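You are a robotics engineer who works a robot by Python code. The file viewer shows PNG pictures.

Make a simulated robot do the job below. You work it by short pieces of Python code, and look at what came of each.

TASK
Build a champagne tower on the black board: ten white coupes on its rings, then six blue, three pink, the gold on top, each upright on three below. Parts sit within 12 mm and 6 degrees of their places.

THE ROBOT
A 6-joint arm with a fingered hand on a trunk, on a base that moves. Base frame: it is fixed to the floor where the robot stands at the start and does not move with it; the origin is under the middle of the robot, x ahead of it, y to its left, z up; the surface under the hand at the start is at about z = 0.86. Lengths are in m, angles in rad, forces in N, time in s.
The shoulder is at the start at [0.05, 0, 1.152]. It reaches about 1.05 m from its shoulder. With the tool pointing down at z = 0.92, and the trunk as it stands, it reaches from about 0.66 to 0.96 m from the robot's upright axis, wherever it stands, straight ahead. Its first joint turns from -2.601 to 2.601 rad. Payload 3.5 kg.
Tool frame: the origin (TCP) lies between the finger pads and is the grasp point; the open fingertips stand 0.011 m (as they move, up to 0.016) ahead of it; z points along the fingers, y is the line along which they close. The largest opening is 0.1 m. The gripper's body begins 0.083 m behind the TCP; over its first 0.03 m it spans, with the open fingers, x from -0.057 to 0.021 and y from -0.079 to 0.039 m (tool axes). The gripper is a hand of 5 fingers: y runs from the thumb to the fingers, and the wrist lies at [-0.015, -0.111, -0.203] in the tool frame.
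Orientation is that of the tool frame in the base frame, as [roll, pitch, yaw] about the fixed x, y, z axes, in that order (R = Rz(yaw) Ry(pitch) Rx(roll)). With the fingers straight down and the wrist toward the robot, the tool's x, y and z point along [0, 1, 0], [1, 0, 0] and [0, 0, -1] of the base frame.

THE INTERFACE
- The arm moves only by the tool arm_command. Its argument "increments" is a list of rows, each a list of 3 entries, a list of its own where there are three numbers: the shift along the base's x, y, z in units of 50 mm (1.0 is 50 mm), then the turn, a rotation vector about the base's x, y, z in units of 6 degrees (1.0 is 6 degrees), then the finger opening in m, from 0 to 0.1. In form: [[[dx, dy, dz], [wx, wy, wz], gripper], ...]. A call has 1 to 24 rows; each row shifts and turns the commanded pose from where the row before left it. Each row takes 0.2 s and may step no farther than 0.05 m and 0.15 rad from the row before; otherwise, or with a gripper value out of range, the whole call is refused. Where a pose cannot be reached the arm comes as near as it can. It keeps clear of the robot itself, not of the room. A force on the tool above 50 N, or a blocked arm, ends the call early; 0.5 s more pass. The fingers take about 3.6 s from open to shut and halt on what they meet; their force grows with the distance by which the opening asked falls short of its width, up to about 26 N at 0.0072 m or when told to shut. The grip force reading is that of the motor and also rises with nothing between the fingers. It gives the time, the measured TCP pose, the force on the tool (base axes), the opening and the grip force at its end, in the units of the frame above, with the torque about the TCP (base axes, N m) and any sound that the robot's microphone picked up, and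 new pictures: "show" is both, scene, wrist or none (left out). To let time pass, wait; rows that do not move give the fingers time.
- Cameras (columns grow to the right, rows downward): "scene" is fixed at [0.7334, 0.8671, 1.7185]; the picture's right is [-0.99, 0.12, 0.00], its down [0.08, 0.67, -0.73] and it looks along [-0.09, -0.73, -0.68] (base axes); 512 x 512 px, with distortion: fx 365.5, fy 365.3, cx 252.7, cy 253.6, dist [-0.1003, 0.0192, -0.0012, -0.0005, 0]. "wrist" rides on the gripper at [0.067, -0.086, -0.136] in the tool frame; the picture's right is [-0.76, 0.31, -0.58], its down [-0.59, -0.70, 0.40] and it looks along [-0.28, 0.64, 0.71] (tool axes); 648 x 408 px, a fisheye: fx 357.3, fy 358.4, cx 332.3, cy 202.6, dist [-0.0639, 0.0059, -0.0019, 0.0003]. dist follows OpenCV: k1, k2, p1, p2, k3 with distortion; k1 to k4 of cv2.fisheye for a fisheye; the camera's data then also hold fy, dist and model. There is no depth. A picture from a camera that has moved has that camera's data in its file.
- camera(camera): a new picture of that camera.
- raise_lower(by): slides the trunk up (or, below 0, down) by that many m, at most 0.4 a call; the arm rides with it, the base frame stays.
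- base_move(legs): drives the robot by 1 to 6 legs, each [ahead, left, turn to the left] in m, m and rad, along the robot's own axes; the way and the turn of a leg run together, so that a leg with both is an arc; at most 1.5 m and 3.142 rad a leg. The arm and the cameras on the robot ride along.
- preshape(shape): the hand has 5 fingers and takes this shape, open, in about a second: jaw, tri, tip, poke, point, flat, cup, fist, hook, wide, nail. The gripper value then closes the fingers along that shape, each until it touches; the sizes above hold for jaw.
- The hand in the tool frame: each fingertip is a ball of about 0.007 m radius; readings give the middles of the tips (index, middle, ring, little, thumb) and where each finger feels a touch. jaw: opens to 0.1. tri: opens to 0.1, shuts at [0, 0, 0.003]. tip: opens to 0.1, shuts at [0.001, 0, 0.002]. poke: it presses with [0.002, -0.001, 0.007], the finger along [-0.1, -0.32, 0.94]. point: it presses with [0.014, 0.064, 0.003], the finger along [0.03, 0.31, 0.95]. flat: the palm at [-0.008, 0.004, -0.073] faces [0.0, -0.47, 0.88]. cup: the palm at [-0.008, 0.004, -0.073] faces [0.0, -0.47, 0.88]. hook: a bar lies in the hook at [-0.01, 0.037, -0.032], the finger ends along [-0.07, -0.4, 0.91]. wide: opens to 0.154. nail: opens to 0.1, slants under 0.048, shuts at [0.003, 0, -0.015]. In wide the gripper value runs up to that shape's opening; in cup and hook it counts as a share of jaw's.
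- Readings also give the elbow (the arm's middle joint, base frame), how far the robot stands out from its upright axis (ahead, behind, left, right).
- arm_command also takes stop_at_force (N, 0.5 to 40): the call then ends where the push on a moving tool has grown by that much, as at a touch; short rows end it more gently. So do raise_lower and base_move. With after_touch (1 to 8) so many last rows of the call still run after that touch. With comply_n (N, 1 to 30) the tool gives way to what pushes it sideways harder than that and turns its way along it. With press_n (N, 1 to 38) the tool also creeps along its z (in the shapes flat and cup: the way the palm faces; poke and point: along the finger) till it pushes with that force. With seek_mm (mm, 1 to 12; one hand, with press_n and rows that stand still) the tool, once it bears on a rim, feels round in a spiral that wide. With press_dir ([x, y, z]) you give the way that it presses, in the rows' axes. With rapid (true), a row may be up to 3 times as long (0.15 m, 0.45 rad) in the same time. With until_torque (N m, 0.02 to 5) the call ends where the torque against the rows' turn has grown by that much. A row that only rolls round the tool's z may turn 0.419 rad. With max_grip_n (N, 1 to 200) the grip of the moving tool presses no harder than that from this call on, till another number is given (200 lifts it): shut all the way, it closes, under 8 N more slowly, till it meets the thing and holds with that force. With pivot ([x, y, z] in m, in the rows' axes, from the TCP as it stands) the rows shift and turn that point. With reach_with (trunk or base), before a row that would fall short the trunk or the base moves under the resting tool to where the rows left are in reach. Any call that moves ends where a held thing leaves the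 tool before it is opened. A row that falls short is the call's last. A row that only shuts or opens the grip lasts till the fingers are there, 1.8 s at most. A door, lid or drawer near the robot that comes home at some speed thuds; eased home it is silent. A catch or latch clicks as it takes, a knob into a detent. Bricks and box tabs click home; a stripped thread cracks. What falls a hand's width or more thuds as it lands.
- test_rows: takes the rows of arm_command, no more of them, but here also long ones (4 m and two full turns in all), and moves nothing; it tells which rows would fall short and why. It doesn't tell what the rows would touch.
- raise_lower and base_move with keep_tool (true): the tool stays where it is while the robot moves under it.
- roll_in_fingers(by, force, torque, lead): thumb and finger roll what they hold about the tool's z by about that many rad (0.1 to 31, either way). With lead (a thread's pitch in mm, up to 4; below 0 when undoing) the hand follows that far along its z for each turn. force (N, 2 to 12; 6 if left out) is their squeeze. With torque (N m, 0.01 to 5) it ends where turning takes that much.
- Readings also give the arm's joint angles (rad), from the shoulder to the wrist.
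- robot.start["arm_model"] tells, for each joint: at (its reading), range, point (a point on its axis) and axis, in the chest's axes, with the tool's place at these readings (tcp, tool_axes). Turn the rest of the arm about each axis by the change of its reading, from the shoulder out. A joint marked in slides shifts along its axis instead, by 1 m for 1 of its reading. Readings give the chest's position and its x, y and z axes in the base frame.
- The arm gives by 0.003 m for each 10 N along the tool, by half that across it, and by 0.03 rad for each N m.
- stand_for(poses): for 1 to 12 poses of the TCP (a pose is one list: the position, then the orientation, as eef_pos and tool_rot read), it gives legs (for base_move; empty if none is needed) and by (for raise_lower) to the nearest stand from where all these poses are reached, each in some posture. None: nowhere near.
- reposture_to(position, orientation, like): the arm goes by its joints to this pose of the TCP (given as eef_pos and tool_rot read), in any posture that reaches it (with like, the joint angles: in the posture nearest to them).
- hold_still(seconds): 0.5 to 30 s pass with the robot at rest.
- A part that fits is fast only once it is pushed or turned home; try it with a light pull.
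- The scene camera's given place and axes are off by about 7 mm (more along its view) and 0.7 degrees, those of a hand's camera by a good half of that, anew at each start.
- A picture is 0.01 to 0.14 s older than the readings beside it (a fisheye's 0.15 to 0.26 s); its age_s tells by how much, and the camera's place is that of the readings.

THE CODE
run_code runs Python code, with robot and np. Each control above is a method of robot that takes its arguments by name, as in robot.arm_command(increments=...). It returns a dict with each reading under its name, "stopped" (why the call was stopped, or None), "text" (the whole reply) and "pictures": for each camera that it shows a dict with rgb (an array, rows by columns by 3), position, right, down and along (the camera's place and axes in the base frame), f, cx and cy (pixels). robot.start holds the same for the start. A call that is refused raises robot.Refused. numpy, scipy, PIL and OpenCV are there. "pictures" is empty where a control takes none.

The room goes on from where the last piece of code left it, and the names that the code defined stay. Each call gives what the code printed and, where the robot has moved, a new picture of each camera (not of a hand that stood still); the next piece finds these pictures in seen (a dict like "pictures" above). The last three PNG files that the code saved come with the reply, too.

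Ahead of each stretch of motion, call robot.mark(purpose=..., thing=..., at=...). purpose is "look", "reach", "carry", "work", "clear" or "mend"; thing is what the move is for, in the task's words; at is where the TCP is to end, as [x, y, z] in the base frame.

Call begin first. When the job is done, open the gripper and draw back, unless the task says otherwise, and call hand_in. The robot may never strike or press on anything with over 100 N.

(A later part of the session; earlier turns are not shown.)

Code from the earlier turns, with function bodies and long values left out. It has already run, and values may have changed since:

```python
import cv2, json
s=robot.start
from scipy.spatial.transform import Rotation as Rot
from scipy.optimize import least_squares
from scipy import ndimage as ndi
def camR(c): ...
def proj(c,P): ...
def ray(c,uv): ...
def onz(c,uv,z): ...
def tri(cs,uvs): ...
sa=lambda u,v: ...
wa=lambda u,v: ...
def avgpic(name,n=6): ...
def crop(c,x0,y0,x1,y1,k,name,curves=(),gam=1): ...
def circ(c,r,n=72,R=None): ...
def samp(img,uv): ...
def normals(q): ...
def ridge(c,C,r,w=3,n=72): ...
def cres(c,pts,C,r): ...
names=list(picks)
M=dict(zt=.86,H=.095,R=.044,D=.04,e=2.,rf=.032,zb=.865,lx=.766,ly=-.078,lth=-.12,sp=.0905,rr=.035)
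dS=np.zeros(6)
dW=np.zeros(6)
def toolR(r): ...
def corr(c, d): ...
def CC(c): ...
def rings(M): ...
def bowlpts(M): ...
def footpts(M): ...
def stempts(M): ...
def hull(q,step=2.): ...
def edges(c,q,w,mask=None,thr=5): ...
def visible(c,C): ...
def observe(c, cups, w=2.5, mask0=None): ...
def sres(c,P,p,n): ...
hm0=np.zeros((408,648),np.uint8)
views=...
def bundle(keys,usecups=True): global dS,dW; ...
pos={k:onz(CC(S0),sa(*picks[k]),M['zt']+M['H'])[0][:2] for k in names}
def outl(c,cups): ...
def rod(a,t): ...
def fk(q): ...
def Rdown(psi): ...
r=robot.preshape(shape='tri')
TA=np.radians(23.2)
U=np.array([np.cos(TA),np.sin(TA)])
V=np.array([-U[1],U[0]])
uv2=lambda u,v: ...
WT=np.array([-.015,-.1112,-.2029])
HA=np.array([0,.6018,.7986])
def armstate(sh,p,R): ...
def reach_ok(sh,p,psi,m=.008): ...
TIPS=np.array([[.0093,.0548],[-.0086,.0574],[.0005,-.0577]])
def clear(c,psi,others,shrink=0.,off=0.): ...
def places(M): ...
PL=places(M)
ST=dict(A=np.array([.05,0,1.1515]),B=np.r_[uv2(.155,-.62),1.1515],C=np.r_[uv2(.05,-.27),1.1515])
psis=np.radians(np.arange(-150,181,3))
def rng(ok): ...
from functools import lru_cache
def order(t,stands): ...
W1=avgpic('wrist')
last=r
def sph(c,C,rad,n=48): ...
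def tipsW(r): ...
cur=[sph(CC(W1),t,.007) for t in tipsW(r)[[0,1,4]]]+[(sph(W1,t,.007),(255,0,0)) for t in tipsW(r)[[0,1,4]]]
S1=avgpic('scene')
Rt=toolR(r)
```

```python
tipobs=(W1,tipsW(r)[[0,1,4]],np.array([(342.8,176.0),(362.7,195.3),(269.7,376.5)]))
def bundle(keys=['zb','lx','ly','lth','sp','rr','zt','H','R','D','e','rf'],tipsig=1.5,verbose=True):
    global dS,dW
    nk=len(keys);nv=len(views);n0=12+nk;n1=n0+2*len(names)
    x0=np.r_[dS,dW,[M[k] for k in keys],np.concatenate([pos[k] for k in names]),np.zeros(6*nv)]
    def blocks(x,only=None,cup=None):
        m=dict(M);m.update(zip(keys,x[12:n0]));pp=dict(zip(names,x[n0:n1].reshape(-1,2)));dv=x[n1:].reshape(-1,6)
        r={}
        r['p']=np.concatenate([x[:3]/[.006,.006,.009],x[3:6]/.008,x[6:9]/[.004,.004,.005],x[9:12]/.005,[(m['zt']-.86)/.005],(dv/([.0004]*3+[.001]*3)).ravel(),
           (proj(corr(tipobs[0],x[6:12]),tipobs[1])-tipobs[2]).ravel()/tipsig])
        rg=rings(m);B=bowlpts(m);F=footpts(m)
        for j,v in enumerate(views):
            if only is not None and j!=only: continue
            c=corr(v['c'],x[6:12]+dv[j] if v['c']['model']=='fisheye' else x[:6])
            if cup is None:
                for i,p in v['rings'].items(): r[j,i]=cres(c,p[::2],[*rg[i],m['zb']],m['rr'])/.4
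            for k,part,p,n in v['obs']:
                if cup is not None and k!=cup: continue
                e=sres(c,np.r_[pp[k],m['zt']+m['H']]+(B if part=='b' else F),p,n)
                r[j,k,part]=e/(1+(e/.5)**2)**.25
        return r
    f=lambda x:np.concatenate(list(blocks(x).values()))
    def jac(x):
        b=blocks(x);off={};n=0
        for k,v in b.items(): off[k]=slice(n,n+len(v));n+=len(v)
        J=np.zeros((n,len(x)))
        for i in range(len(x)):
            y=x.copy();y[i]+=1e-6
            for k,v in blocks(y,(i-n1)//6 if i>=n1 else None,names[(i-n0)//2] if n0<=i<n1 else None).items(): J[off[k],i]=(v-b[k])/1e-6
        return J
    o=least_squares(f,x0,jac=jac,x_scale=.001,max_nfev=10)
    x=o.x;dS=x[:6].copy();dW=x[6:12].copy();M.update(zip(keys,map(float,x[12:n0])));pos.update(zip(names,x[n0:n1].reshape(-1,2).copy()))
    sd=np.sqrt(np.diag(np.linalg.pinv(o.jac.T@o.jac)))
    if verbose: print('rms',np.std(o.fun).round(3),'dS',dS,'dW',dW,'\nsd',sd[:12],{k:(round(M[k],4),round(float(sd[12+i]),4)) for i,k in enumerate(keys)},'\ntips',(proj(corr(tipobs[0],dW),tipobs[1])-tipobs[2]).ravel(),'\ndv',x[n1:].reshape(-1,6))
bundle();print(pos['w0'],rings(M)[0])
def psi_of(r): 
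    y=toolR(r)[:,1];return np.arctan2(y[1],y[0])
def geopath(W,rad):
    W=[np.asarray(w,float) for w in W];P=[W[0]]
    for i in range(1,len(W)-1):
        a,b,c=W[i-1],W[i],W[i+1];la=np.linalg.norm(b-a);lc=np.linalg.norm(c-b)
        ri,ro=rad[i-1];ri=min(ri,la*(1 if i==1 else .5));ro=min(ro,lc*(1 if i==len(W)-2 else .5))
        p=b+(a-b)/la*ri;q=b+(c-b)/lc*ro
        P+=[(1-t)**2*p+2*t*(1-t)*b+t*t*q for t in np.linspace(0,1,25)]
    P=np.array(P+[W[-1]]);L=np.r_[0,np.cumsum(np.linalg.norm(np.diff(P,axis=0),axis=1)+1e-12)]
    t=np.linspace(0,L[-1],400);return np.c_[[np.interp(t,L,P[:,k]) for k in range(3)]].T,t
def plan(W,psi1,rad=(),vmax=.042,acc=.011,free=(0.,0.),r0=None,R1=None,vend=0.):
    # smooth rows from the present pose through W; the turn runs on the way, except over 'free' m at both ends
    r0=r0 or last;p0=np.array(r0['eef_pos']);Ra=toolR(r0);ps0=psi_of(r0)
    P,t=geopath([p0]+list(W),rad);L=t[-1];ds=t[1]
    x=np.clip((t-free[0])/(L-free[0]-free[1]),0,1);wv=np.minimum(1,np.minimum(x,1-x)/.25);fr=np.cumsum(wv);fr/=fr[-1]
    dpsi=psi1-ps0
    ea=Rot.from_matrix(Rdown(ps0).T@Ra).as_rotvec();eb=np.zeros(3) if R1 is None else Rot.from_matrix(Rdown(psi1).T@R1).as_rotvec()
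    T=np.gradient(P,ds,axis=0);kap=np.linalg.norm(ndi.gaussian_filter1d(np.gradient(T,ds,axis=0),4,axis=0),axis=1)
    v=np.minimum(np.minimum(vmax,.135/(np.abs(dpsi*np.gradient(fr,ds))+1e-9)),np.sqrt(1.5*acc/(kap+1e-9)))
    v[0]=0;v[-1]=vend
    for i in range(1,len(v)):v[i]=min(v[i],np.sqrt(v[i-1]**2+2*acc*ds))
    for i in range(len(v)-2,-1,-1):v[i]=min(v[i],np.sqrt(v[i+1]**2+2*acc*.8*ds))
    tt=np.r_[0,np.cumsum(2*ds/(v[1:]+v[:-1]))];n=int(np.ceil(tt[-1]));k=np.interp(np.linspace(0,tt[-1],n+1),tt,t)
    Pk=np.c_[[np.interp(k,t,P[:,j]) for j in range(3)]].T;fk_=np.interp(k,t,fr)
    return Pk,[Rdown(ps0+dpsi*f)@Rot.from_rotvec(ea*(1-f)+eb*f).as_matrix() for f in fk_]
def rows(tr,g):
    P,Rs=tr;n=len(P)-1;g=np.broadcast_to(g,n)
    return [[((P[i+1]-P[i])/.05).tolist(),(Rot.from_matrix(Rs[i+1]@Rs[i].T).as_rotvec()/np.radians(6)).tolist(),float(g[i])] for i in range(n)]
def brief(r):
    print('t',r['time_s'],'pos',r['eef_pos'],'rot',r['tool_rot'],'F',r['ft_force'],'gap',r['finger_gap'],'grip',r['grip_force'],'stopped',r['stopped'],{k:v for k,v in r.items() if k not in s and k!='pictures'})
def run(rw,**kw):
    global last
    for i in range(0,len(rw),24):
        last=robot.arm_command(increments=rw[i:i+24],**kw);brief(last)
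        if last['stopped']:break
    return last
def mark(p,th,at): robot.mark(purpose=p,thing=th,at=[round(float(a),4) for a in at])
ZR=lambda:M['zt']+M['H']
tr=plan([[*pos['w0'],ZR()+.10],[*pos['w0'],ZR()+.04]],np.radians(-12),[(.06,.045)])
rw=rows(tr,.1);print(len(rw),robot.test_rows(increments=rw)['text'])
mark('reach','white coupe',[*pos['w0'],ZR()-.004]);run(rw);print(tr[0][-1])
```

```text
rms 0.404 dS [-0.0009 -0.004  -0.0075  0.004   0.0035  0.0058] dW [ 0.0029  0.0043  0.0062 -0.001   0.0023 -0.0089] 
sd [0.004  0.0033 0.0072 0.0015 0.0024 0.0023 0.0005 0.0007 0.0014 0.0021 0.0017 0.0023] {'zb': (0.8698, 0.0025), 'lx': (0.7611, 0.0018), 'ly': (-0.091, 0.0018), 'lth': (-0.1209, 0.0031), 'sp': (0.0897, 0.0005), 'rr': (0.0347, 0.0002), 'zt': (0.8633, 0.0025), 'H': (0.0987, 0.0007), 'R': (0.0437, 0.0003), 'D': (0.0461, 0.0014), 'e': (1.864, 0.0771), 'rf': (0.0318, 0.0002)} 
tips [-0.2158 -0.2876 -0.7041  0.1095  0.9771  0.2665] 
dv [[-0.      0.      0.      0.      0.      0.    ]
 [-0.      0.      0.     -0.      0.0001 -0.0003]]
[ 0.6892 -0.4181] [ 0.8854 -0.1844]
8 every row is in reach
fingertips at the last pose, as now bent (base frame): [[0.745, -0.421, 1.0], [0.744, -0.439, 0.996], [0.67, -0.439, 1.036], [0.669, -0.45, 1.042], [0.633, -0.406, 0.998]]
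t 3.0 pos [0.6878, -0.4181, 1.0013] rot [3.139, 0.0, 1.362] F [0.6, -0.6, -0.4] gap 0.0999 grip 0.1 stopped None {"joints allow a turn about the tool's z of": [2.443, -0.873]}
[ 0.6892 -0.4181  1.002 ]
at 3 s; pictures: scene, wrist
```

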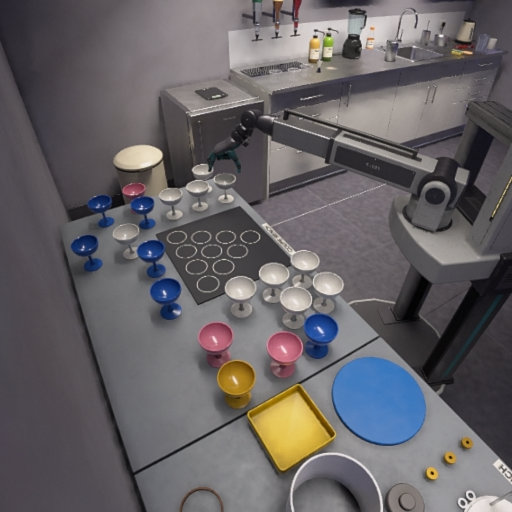

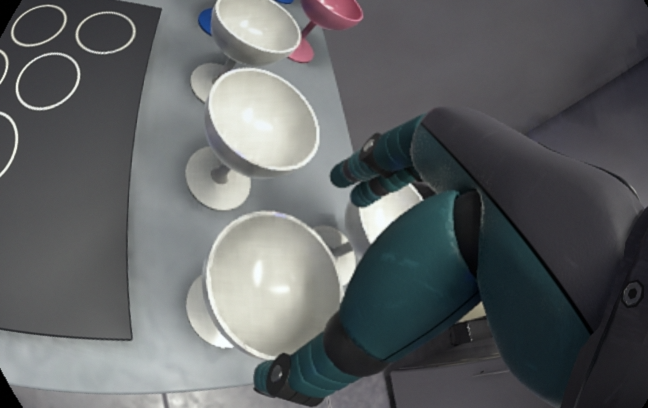

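```python
def avgpic(name,n=3):
    ps=[robot.camera(camera=name)['pictures'][name] for i in range(n)]
    c=dict(ps[-1]); c['rgb']=np.mean([p['rgb'].astype(float) for p in ps],0)
    return c
def handmask(c):
    im=cv2.GaussianBlur(c['rgb'].astype(np.float32),(0,0),1)
    R_,G,B=im[...,0],im[...,1],im[...,2]
    m=((G-R_>9)&(G>R_*1.3)&(B<G*1.35)).astype(np.uint8)
    m=cv2.morphologyEx(m,cv2.MORPH_OPEN,np.ones((5,5),np.uint8))
    m=cv2.morphologyEx(m,cv2.MORPH_CLOSE,cv2.getStructuringElement(cv2.MORPH_ELLIPSE,(45,45)))
    m=cv2.dilate(m,np.ones((11,11),np.uint8));m[:,:235]=0
    h=hm0.copy();cv2.fillPoly(h,[np.array([(250,355),(282,338),(320,312),(345,300),(345,408),(250,408)],np.int32)],1)
    return m|h
def cupmask(c,cups,grow=5):
    m=np.zeros(c['rgb'].shape[:2],np.uint8)
    for C in cups:
        for P,cz in ((bowlpts(M),-.01),(stempts(M),-.06),(footpts(M),-.095)):
            if visible(c,C+[0,0,cz]):
                hp=np.round(hull(proj(c,C+P))).astype(np.int32);cv2.fillPoly(m,[hp],1);cv2.polylines(m,[hp],True,1,2*grow+1)
    return m
def ringobserve(c,mask,w=4,which=range(10)):
    out={};H,W=mask.shape
    for i in which:
        C=np.r_[rings(M)[i],M['zb']]
        if not visible(c,C):continue
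        p,ok=ridge(c,C,M['rr'],w);ii=np.clip(np.round(p).astype(int),0,[W-1,H-1]);ok&=mask[ii[:,1],ii[:,0]]==0
        if ok.sum()>12:out[i]=p[ok]
    return out
def reobs(v,w):
    c=CC(v['c']);cups={k:np.r_[pos[k],ZR()] for k in v['cups']}
    v['obs']=observe(c,cups,w,v['mask'])
    if v['c']['model']=='fisheye': v['rings']=ringobserve(c,v['mask']|cupmask(c,cups.values()),max(w,4))
def showview(v,name='a.png'):
    c=CC(v['c'])
    crop(c,0,0,480,408,3,name,outl(c,[np.r_[pos[k],ZR()] for k in v['cups']])+[(o[2],(255,0,0)) for o in v['obs']]+[(p,(255,0,0)) for p in v['rings'].values()])
W2=avgpic('wrist');print(W2['position'],seen['wrist']['position'])
v=dict(c=W2,mask=handmask(W2),cups=list(names));views.append(v)
for w in (6,2.5):
    reobs(v,w);bundle()
showview(v);print(pos['w0'],rings(M)[0],ZR())
```

```text
[ 0.6197 -0.3352  1.1378] [ 0.6197 -0.3352  1.1378]
rms 0.435 dS [-0.0021 -0.0035 -0.0091  0.0041  0.004   0.0066] dW [ 0.0028  0.004   0.0059 -0.0028  0.0031 -0.0085] 
sd [0.0038 0.0025 0.0046 0.0015 0.0023 0.0022 0.0005 0.0006 0.0013 0.0019 0.0015 0.0021] {'zb': (0.8694, 0.0015), 'lx': (0.7619, 0.0013), 'ly': (-0.0912, 0.0012), 'lth': (-0.1221, 0.0029), 'sp': (0.0899, 0.0003), 'rr': (0.0348, 0.0001), 'zt': (0.863, 0.0015), 'H': (0.0988, 0.0004), 'R': (0.0437, 0.0002), 'D': (0.0463, 0.0009), 'e': (1.924, 0.0559), 'rf': (0.0319, 0.0001)} 
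tips [-0.3736 -0.3549 -0.8916 -0.0245  1.1904 -0.0513] 
dv [[ 0.      0.     -0.      0.      0.      0.    ]
 [ 0.0002  0.0001  0.0002  0.0008  0.0002 -0.0001]
 [-0.0003 -0.     -0.0002 -0.001  -0.0001 -0.0001]]
rms 0.407 dS [-0.002  -0.0036 -0.009   0.004   0.004   0.0065] dW [ 0.0028  0.004   0.0059 -0.0028  0.0029 -0.0086] 
sd [0.0038 0.0025 0.0046 0.0015 0.0023 0.0022 0.0005 0.0006 0.0013 0.0019 0.0015 0.0021] {'zb': (0.8695, 0.0015), 'lx': (0.7618, 0.0013), 'ly': (-0.0911, 0.0012), 'lth': (-0.122, 0.0029), 'sp': (0.0899, 0.0003), 'rr': (0.0348, 0.0001), 'zt': (0.8632, 0.0015), 'H': (0.0985, 0.0004), 'R': (0.0439, 0.0002), 'D': (0.0447, 0.0009), 'e': (1.9892, 0.0569), 'rf': (0.0318, 0.0001)} 
tips [-0.3441 -0.3335 -0.8622 -0.0017  1.1765 -0.0453] 
dv [[-0.     -0.      0.     -0.     -0.      0.    ]
 [ 0.0002  0.0001  0.0002  0.0008  0.0003 -0.0001]
 [-0.0002 -0.     -0.0002 -0.001  -0.0002 -0.0002]]
[ 0.6894 -0.4185] [ 0.8861 -0.1848] 0.9617248738232598
at 3 s; pictures: a.png
```

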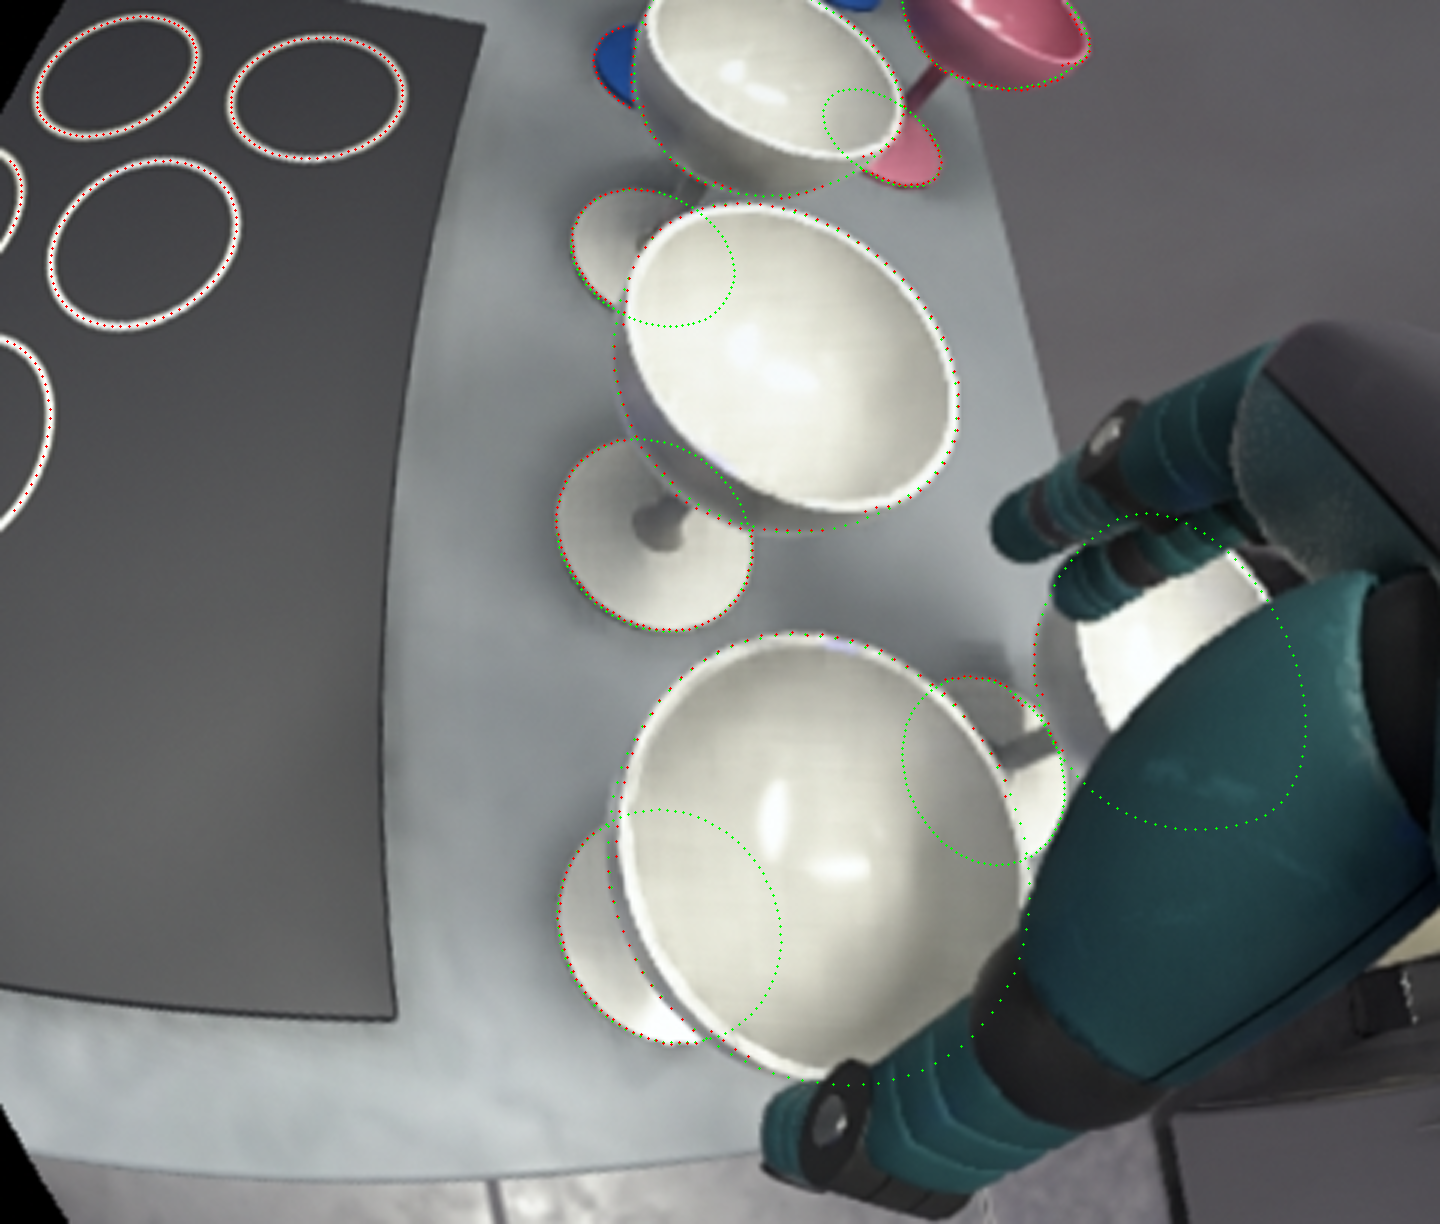

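```python
tgt=np.r_[pos['w0'],ZR()-.004]
run(rows(plan([tgt],np.radians(-12),acc=.007),.1),stop_at_force=4);print(tgt)
W3=avgpic('wrist');r3=last
v=dict(c=W3,mask=handmask(W3),cups=list(names));views.append(v)
reobs(v,4);bundle();showview(v);print(pos['w0'],rings(M)[0],ZR())
print('in tool',toolR(last).T@(np.r_[pos['w0'],ZR()]-last['eef_pos']))
```

```text
t 5.5 pos [0.6905, -0.4181, 0.9567] rot [-3.135, 0.005, 1.365] F [0.5, 0.2, -0.3] gap 0.0999 grip 0.1 stopped None {"joints allow a turn about the tool's z of": [2.443, -1.396]}
[ 0.6894 -0.4185  0.9577]
rms 0.411 dS [-0.002  -0.0038 -0.0087  0.004   0.004   0.0063] dW [ 0.0027  0.004   0.0059 -0.0027  0.0034 -0.0092] 
sd [0.0037 0.0023 0.004  0.0015 0.0023 0.0022 0.0005 0.0006 0.0013 0.0018 0.0014 0.0021] {'zb': (0.8696, 0.0013), 'lx': (0.7618, 0.0013), 'ly': (-0.0912, 0.0011), 'lth': (-0.1219, 0.0028), 'sp': (0.0898, 0.0002), 'rr': (0.0348, 0.0001), 'zt': (0.8633, 0.0013), 'H': (0.0985, 0.0003), 'R': (0.0439, 0.0002), 'D': (0.0438, 0.0008), 'e': (2.071, 0.0531), 'rf': (0.0318, 0.0001)} 
tips [-0.314  -0.3247 -0.8497  0.026   1.1195 -0.0142] 
dv [[ 0.      0.      0.     -0.     -0.     -0.    ]
 [ 0.0002  0.0001  0.0002  0.0008  0.0001  0.0007]
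 [-0.0003 -0.0001 -0.0003 -0.0009 -0.0002  0.0006]
 [ 0.0001  0.      0.0001 -0.0001  0.0002 -0.0015]]
[ 0.6894 -0.4184] [ 0.8861 -0.1848] 0.9617739038011381
in tool [-0.0005 -0.0011 -0.0051]
at 5 s; pictures: scene, wrist, a.png
```

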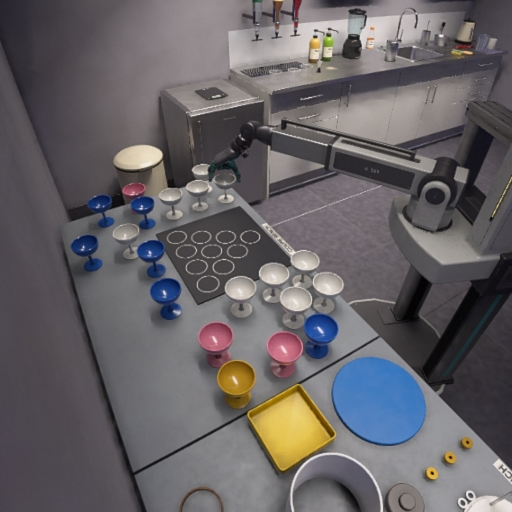

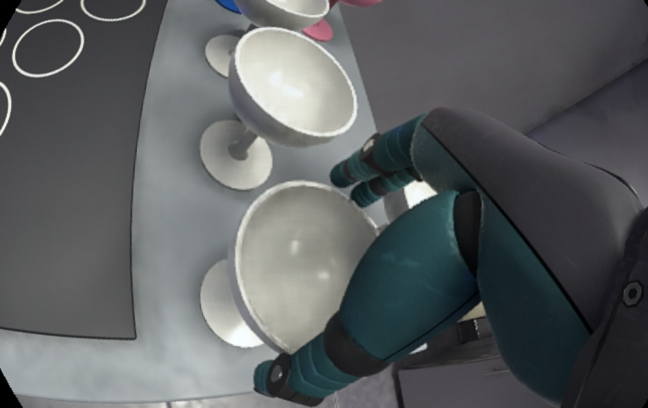

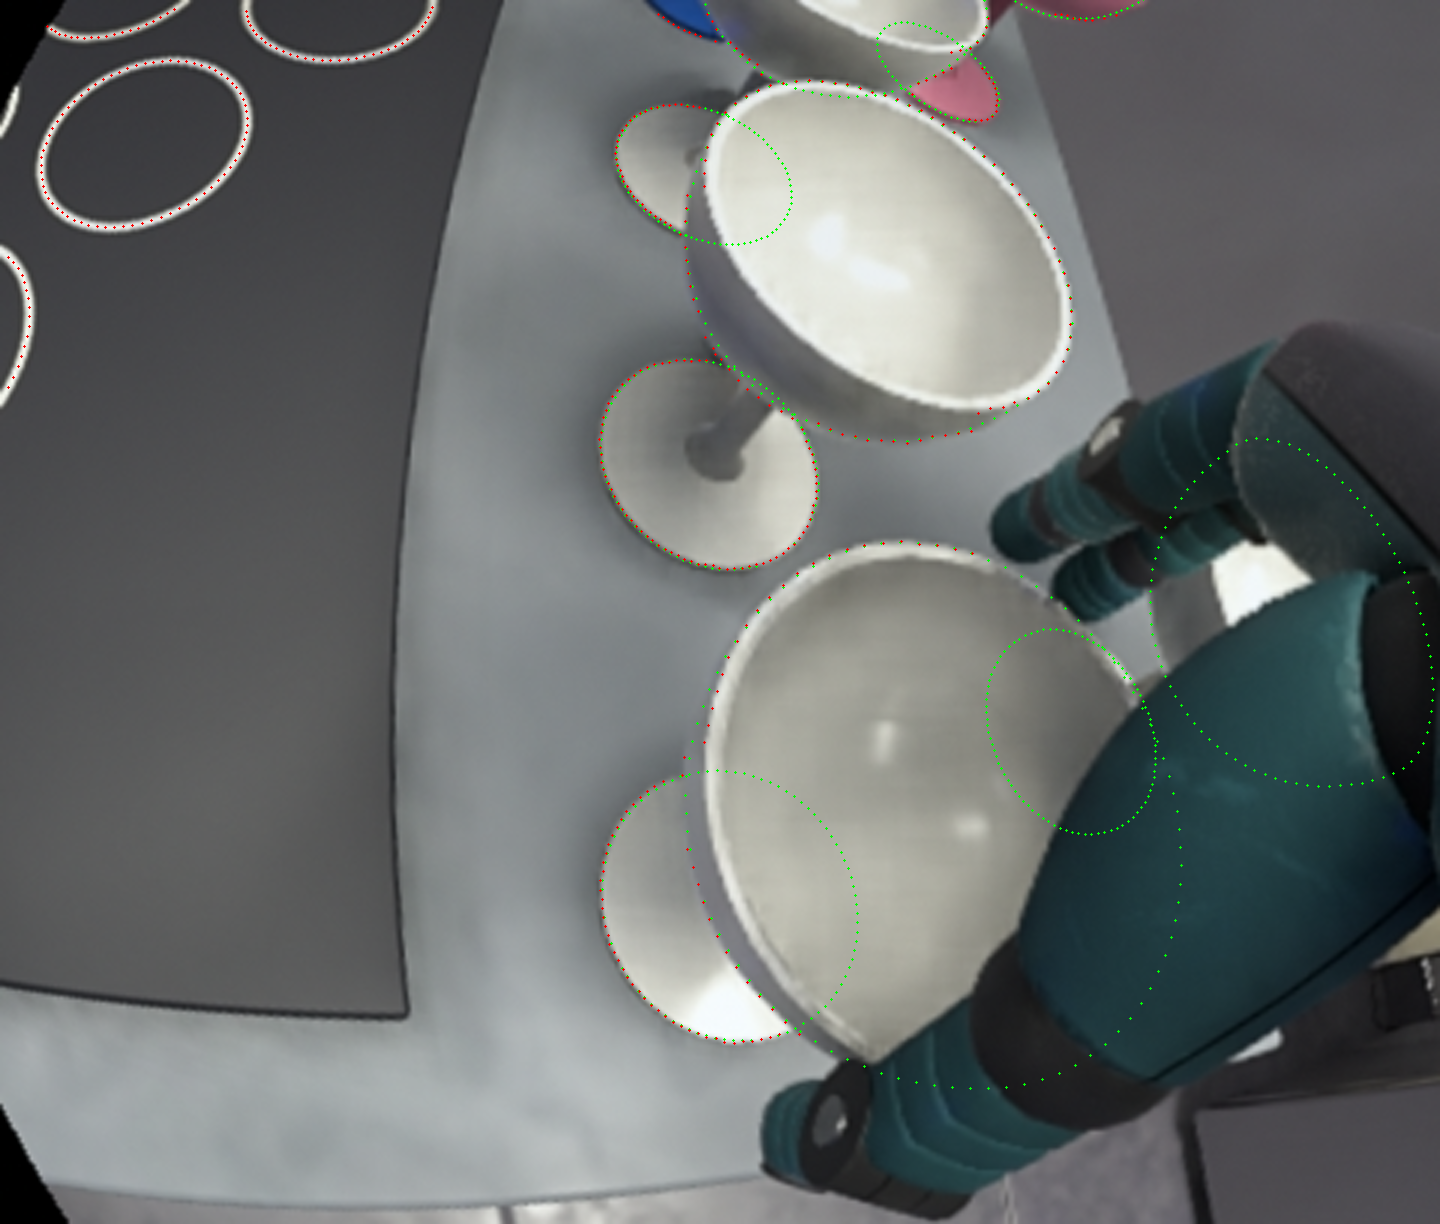

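```python
Z3=[0,0,0]
run([[Z3,Z3,0.0]],max_grip_n=8);print(last['text'])
def fitcup(c,C0,mask,tilt=True,zfix=False,ws=(7,4,2.5,2),t0=(0,0)):
    # c: corrected camera. Fits rim centre and tilt of one coupe to the outline of its bowl and foot
    x=np.r_[C0,t0];B=bowlpts(M);F=footpts(M);xi=x.copy()
    pr=np.array([.01,.01,.00002 if zfix else .004]+[.1 if tilt else .0001]*2)
    def pts(x):
        Rm=Rot.from_rotvec([x[3],x[4],0]).as_matrix();return x[:3]+B@Rm.T,x[:3]+F@Rm.T,x[:3]+stempts(M)@Rm.T
    for w in ws:
        b,f_,st=pts(x);hb=hull(proj(c,b));m=mask.copy()
        pb,nb=edges(c,hb,w,m)
        for h in (hb,hull(proj(c,st))):
            hp=np.round(h).astype(np.int32);cv2.fillPoly(m,[hp],1);cv2.polylines(m,[hp],True,1,int(2*w+3))
        pf,nf=edges(c,hull(proj(c,f_)),w,m)
        def res(x):
            b,f_,_=pts(x);e=np.r_[sres(c,b,pb,nb) if len(pb) else [],sres(c,f_,pf,nf) if len(pf) else []]
            return np.r_[e/(1+(e/(.25*w))**2)**.4,(x-xi)/pr]
        o=least_squares(res,x,x_scale=[.001]*3+[.01]*2,max_nfev=12);x=o.x
    sd=np.sqrt(np.diag(np.linalg.pinv(o.jac.T@o.jac)))
    b,f_,_=pts(x);Rm=Rot.from_rotvec([x[3],x[4],0]).as_matrix()
    return dict(C=x[:3],ax=Rm[:,2],foot=x[:3]-M['H']*Rm[:,2],sd=sd,n=(len(pb),len(pf)),rms=float(np.std(o.fun)),cur=[hull(proj(c,b)),hull(proj(c,f_)),(pb,(255,0,0)),(pf,(255,0,0))])
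HELD=dict(C=np.array([0,-.001,-.005]),ax=np.array([0,0,-1.]))
def inhand(name='a.png',pic=None):
    global HELD
    W=pic or avgpic('wrist');Rt=toolR(last);p=np.array(last['eef_pos']);a=Rt@HELD['ax']
    f=fitcup(CC(W),p+Rt@HELD['C'],handmask(W),t0=(-a[1],a[0]))
    HELD=dict(C=Rt.T@(f['C']-p),ax=Rt.T@f['ax'])
    print('held: rim',f['C'],'foot',f['foot'],'tilt deg',np.degrees(f['ax'][:2]).round(2),'in tool',HELD['C'],np.degrees(HELD['ax'][:2]).round(2),'n',f['n'],'rms',round(f['rms'],2),'sd',f['sd'])
    if name: crop(W,130,110,450,408,3,name,f['cur'])
    return f
f=inhand()
```

```text
t 7.2 pos [0.6906, -0.4181, 0.957] rot [-3.135, 0.005, 1.365] F [-0.5, -0.3, 0.2] gap 0.085 grip 7.4 stopped None {'mean force': [-0.05, -0.04, 0.14], 'touch': [[0.0069, 0.0438, -0.0032], [-0.0091, 0.0431, 0.0043], None, None, [-0.0002, -0.0411, 0.0029]], "joints allow a turn about the tool's z of": [2.443, -1.396]}
time_s: 7.2
eef_pos: [0.6906, -0.4181, 0.957]
tool_rot: [-3.135, 0.005, 1.365]
ft_force: [-0.5, -0.3, 0.2]
mean force: [-0.05, -0.04, 0.14]
ft_torque: [0.01, 0.03, 0.04]
finger_gap: 0.085
grip_force: 7.4
shape: tri
fingertips: [[0.0083, 0.0506, 0.0009], [-0.0085, 0.0476, 0.0041], [-0.0233, -0.0182, -0.0472], [-0.0316, -0.0178, -0.0568], [0.0, -0.0464, 0.0036]]
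touch: [[0.0069, 0.0438, -0.0032], [-0.0091, 0.0431, 0.0043], -, -, [-0.0002, -0.0411, 0.0029]]
joint angles: [0.658, 1.585, 0.0, 0.19, 0.309, -1.016, -0.539]
elbow: [0.4996, -0.3536, 1.1582]
joints allow a turn about the tool's z of: [2.443, -1.396]
trunk travel left (down, up): [-0.647, 0.063]
robot x, y, heading: [-0.0021, -0.0003, 0.002]
stands out: [0.759, 0.31, 0.31, 0.484]
chest position: [-0.0014, -0.0007, 1.1515]
chest axes: [[1.0, 0.0, 0.0007], [0.0, 1.0, 0.0002], [-0.0007, -0.0002, 1.0]]
held: rim [ 0.6921 -0.4188  0.9627] foot [ 0.6928 -0.4188  0.8642] tilt deg [-0.4  -0.01] in tool [-0.0004  0.0016 -0.0057] [-0.38 -0.77] n (35, 44) rms 0.27 sd [0.0005 0.0002 0.0009 0.0027 0.0041]
at 7 s; pictures: scene, wrist, a.png
```

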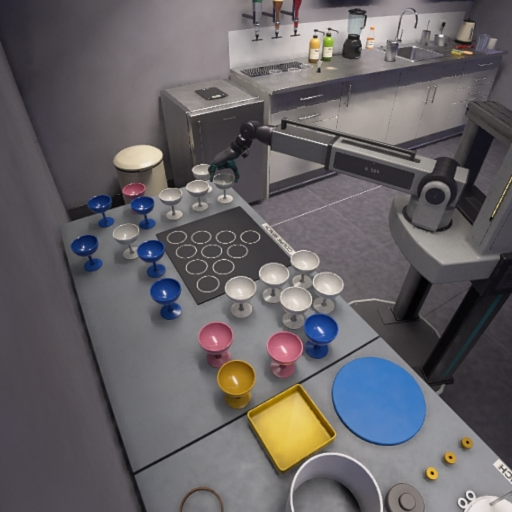

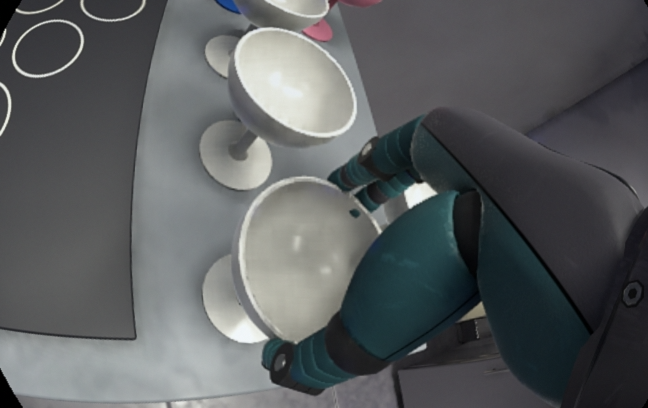

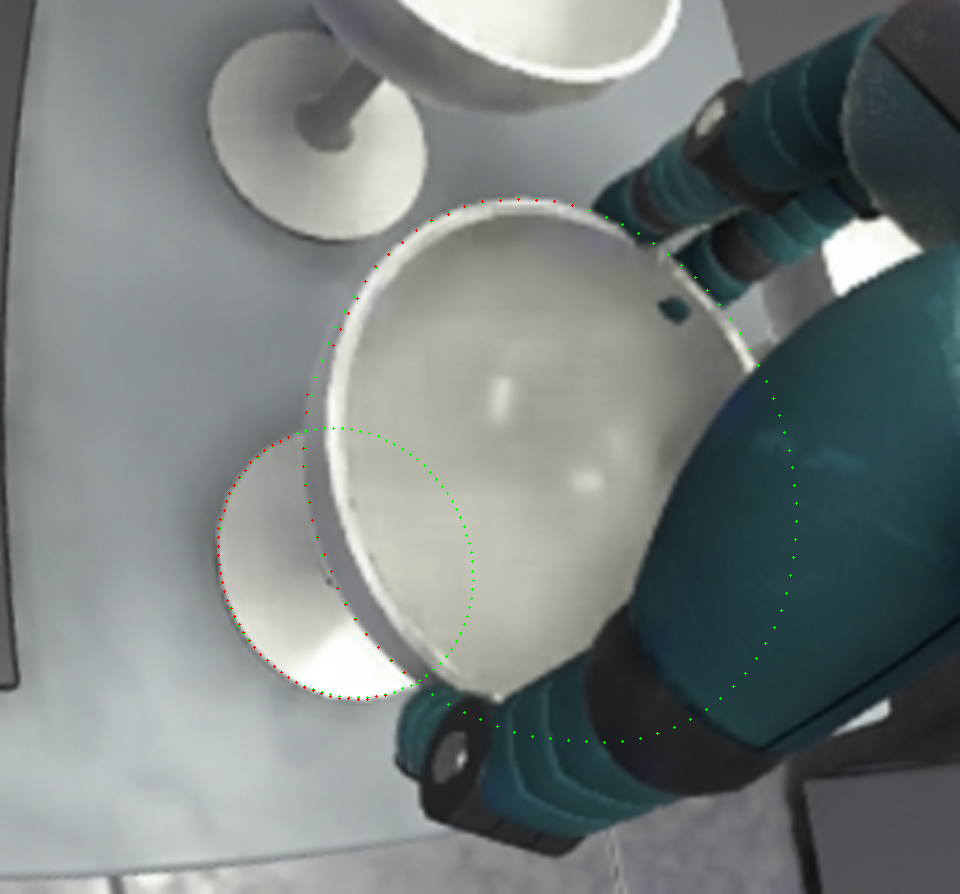

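```python
world={k:np.r_[pos[k],ZR()] for k in names}   # rim centres of the standing coupes
def dist_cups(P,cups):
    if len(cups)==0:return np.full(len(P),1.)
    d=P[:,None]-np.array(cups)[None];r=np.hypot(d[...,0],d[...,1]);z=d[...,2]
    b=np.where(z<0,np.hypot(r,z)-.0436,np.hypot(np.maximum(r-.0436,0),z))
    f=np.hypot(np.maximum(r-.032,0),z+.096)-.002
    return np.minimum(b,f).min(1)
def seg(a,b,r,n=5): return [(*(np.array(a)*(1-t)+np.array(b)*t),r) for t in np.linspace(0,1,n)]
def handballs(sh=0.):
    return np.array(seg((.009,.055-sh,0),(.009,.054-sh,-.04),.0078)+seg((-.0086,.0574-sh,.004),(-.0086,.057-sh,-.04),.0078)+seg((0,-.0577+sh,.0036),(0,-.058+sh,-.02),.0085)+seg((0,-.055,-.03),(0,-.03,-.09),.016)
      +seg((-.026,.02,-.018),(-.024,-.015,-.035),.009,3)+seg((-.045,.02,-.03),(-.035,-.014,-.041),.009,3)+seg((.01,.03,-.07),(-.045,.03,-.07),.014)+seg((.005,-.062,-.10),(-.04,-.062,-.10),.018)
      +[(.067,-.086,-.136,.028),(-.015,-.07,-.15,.04),(-.015,-.111,-.203,.045)])
def shoulder(r=None):
    r=r or last;return np.array(r['chest position'])+.051*np.array(r['chest axes'][0])
def check(tr,held=None,skip=()):
    cups=[C for k,C in world.items() if k not in skip];P,Rs=tr;out=[];HB=handballs(.006 if held else 0);sh=shoulder()
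    for i in range(len(P)-1):
        for t in (.33,.67,1.):
            p=P[i]*(1-t)+P[i+1]*t;R=Rs[i+1] if t>.5 else Rs[i]
            dh=(dist_cups(p+HB[:,:3]@R.T,cups)-HB[:,3]).min();db=df=1
            w=p+R@WT;da=(dist_cups(sh+np.outer(np.linspace(.2,1,15),w-sh),cups)-.05).min()
            if held:
                C=p+R@HELD['C'];db=dist_cups(C+bowlpts(M)[::2],cups).min();df=dist_cups(C+footpts(M)[:60:2],cups).min()
            out.append((dh,db,df,da,*armstate(sh,p,R)[:2]))
    o=np.array(out);print('rows',len(P)-1,'clear hand/bowl/foot/arm',o[:,:4].min(0).round(4),'at',o[:,:4].argmin(0)//3,'L',o[:,4].min().round(3),o[:,4].max().round(3),'bend',o[:,5].max().round(2))
    return o
def test(rw):
    t=robot.test_rows(increments=rw[:24])['text'].split('\nfingertips')[0];print(t);return t.startswith('every row')
def tcp_for(C,psi): return np.asarray(C)-Rdown(psi)@HELD['C']
del world['w0'];zg=last['eef_pos'][2]
psi=np.radians(-12);goal=np.r_[rings(M)[0],M['zb']+M['H']];e=tcp_for(goal,psi);p=np.array(last['eef_pos'])
tr=plan([[p[0],p[1],1.105],[e[0],e[1],1.105],e+[0,0,.02]],psi,[(.065,.07),(.08,.08)],free=(.03,.02));check(tr,True)
rw=rows(tr,0.)
if test(rw):
    mark('carry','white coupe',e);run(rw);print(tr[0][-1]);W4=avgpic('wrist');f=inhand(pic=W4)
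```

```text
rows 18 clear hand/bowl/foot/arm [0.0207 0.0274 0.0365 0.2018] at [ 0  0  4 17] L 0.67 0.75 bend 1.2
every row is in reach
t 11.2 pos [0.8849, -0.1854, 0.9813] rot [3.138, -0.003, 1.362] F [0.0, 0.2, -0.6] gap 0.0829 grip 8.0 stopped None {'touch': [[0.007, 0.0433, -0.0028], [-0.0089, 0.0428, 0.0043], None, None, [-0.0003, -0.0421, 0.0027]], "joints allow a turn about the tool's z of": [1.222, -0.873]}
[ 0.8846 -0.1841  0.9824]
held: rim [ 0.8856 -0.1872  0.9845] foot [ 0.8874 -0.1872  0.886 ] tilt deg [-1.06 -0.01] in tool [-0.0016  0.001  -0.0032] [-0.06 -0.83] n (31, 43) rms 0.33 sd [0.0007 0.0003 0.0012 0.0031 0.0058]
at 11 s; pictures: scene, wrist, a.png
```

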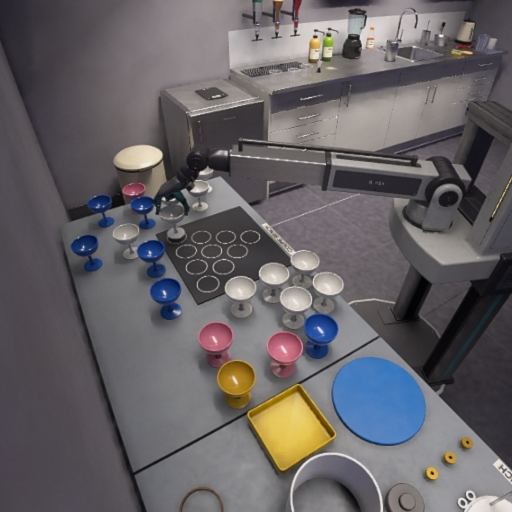

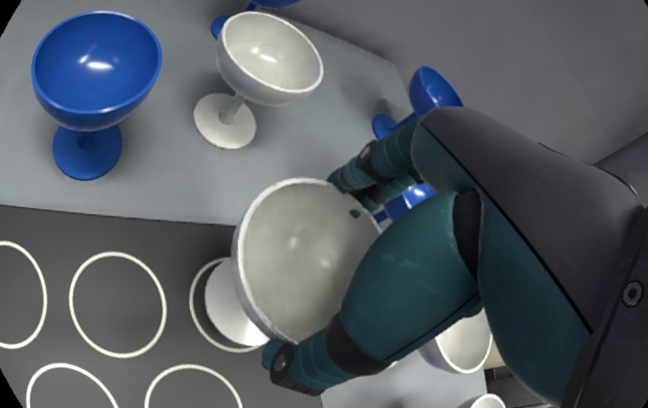

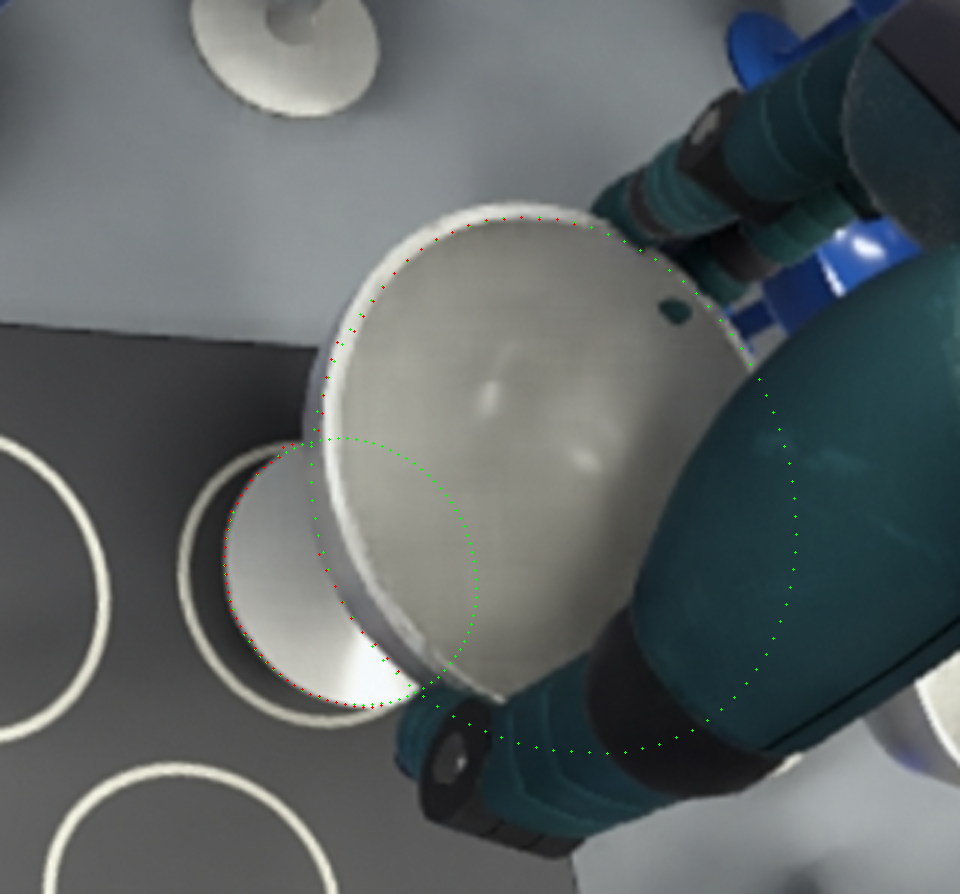

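```python
def inmask(mask,p):
    H,W=mask.shape;ii=np.clip(np.round(p).astype(int),0,[W-1,H-1]);return mask[ii[:,1],ii[:,0]]>0
for v,k in ((views[2],'w0'),(views[2],'w1'),(views[3],'w0'),(views[3],'w1'),(views[1],'w1')):
    c=CC(v['c']);C=np.r_[pos[k],ZR()];p,ok=ridge(c,C,.0428,5);ok&=~inmask(v['mask'],p)
    o=least_squares(lambda x:cres(c,p[ok],C+[0,0,x[0]],x[1]),[0,.0428],loss='soft_l1',f_scale=.3,x_scale=.001);print(k,o.x,ok.sum(),np.std(o.fun))
v=dict(c=W4,mask=handmask(W4)|cupmask(CC(W4),[f['C']],9),cups=list(world));views.append(v)
for w in (4,2.5):
    reobs(v,w);bundle()
showview(v);print(rings(M)[0],ZR())
```

```text
w0 [0.0007 0.0424] 44 0.4535625685914317
w1 [-0.0003  0.0427] 53 0.4976556326799529
w0 [-0.0004  0.0431] 27 0.40876432934488577
w1 [-0.0003  0.0425] 56 0.1916850792374716
w1 [-0.0015  0.0425] 48 0.19457058514634404
rms 0.416 dS [-0.0022 -0.0038 -0.0093  0.0039  0.004   0.0066] dW [ 0.0027  0.004   0.0059 -0.0026  0.0037 -0.0086] 
sd [0.0025 0.002  0.0026 0.0014 0.0017 0.0013 0.0005 0.0006 0.0013 0.0011 0.0009 0.0011] {'zb': (0.8695, 0.0012), 'lx': (0.762, 0.0008), 'ly': (-0.0911, 0.0008), 'lth': (-0.1222, 0.0015), 'sp': (0.0899, 0.0001), 'rr': (0.0348, 0.0001), 'zt': (0.863, 0.0012), 'H': (0.0986, 0.0002), 'R': (0.0438, 0.0001), 'D': (0.0444, 0.0007), 'e': (2.0647, 0.046), 'rf': (0.0318, 0.0001)} 
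tips [-0.3787 -0.2982 -0.9106  0.0349  1.2333 -0.0092] 
dv [[-0.     -0.     -0.     -0.     -0.      0.    ]
 [ 0.0001  0.0002  0.0002  0.0007 -0.      0.0005]
 [-0.0004 -0.     -0.0001 -0.0009 -0.0004  0.0006]
 [ 0.      0.0001  0.0002 -0.0001  0.0001 -0.0016]
 [ 0.0002 -0.0002 -0.0003  0.0002  0.0005  0.0003]]
rms 0.411 dS [-0.0023 -0.0038 -0.009   0.0039  0.004   0.0066] dW [ 0.0026  0.004   0.0059 -0.0027  0.0039 -0.0086] 
sd [0.0025 0.002  0.0026 0.0014 0.0017 0.0013 0.0005 0.0006 0.0013 0.0011 0.0009 0.0011] {'zb': (0.8695, 0.0012), 'lx': (0.762, 0.0008), 'ly': (-0.0912, 0.0008), 'lth': (-0.1222, 0.0015), 'sp': (0.0899, 0.0001), 'rr': (0.0348, 0.0001), 'zt': (0.863, 0.0012), 'H': (0.0986, 0.0002), 'R': (0.0438, 0.0001), 'D': (0.0443, 0.0007), 'e': (2.0653, 0.046), 'rf': (0.0318, 0.0001)} 
tips [-0.3959 -0.307  -0.9318  0.0259  1.2504 -0.0063] 
dv [[ 0.      0.      0.      0.     -0.      0.    ]
 [ 0.0002  0.0001  0.0002  0.0007 -0.0001  0.0005]
 [-0.0004 -0.     -0.0002 -0.0009 -0.0004  0.0006]
 [ 0.      0.0001  0.0002 -0.0001  0.     -0.0015]
 [ 0.0001 -0.0001 -0.0002  0.0002  0.0007  0.0003]]
[ 0.8864 -0.1848] 0.9616016032514566
at 11 s; pictures: a.png
```

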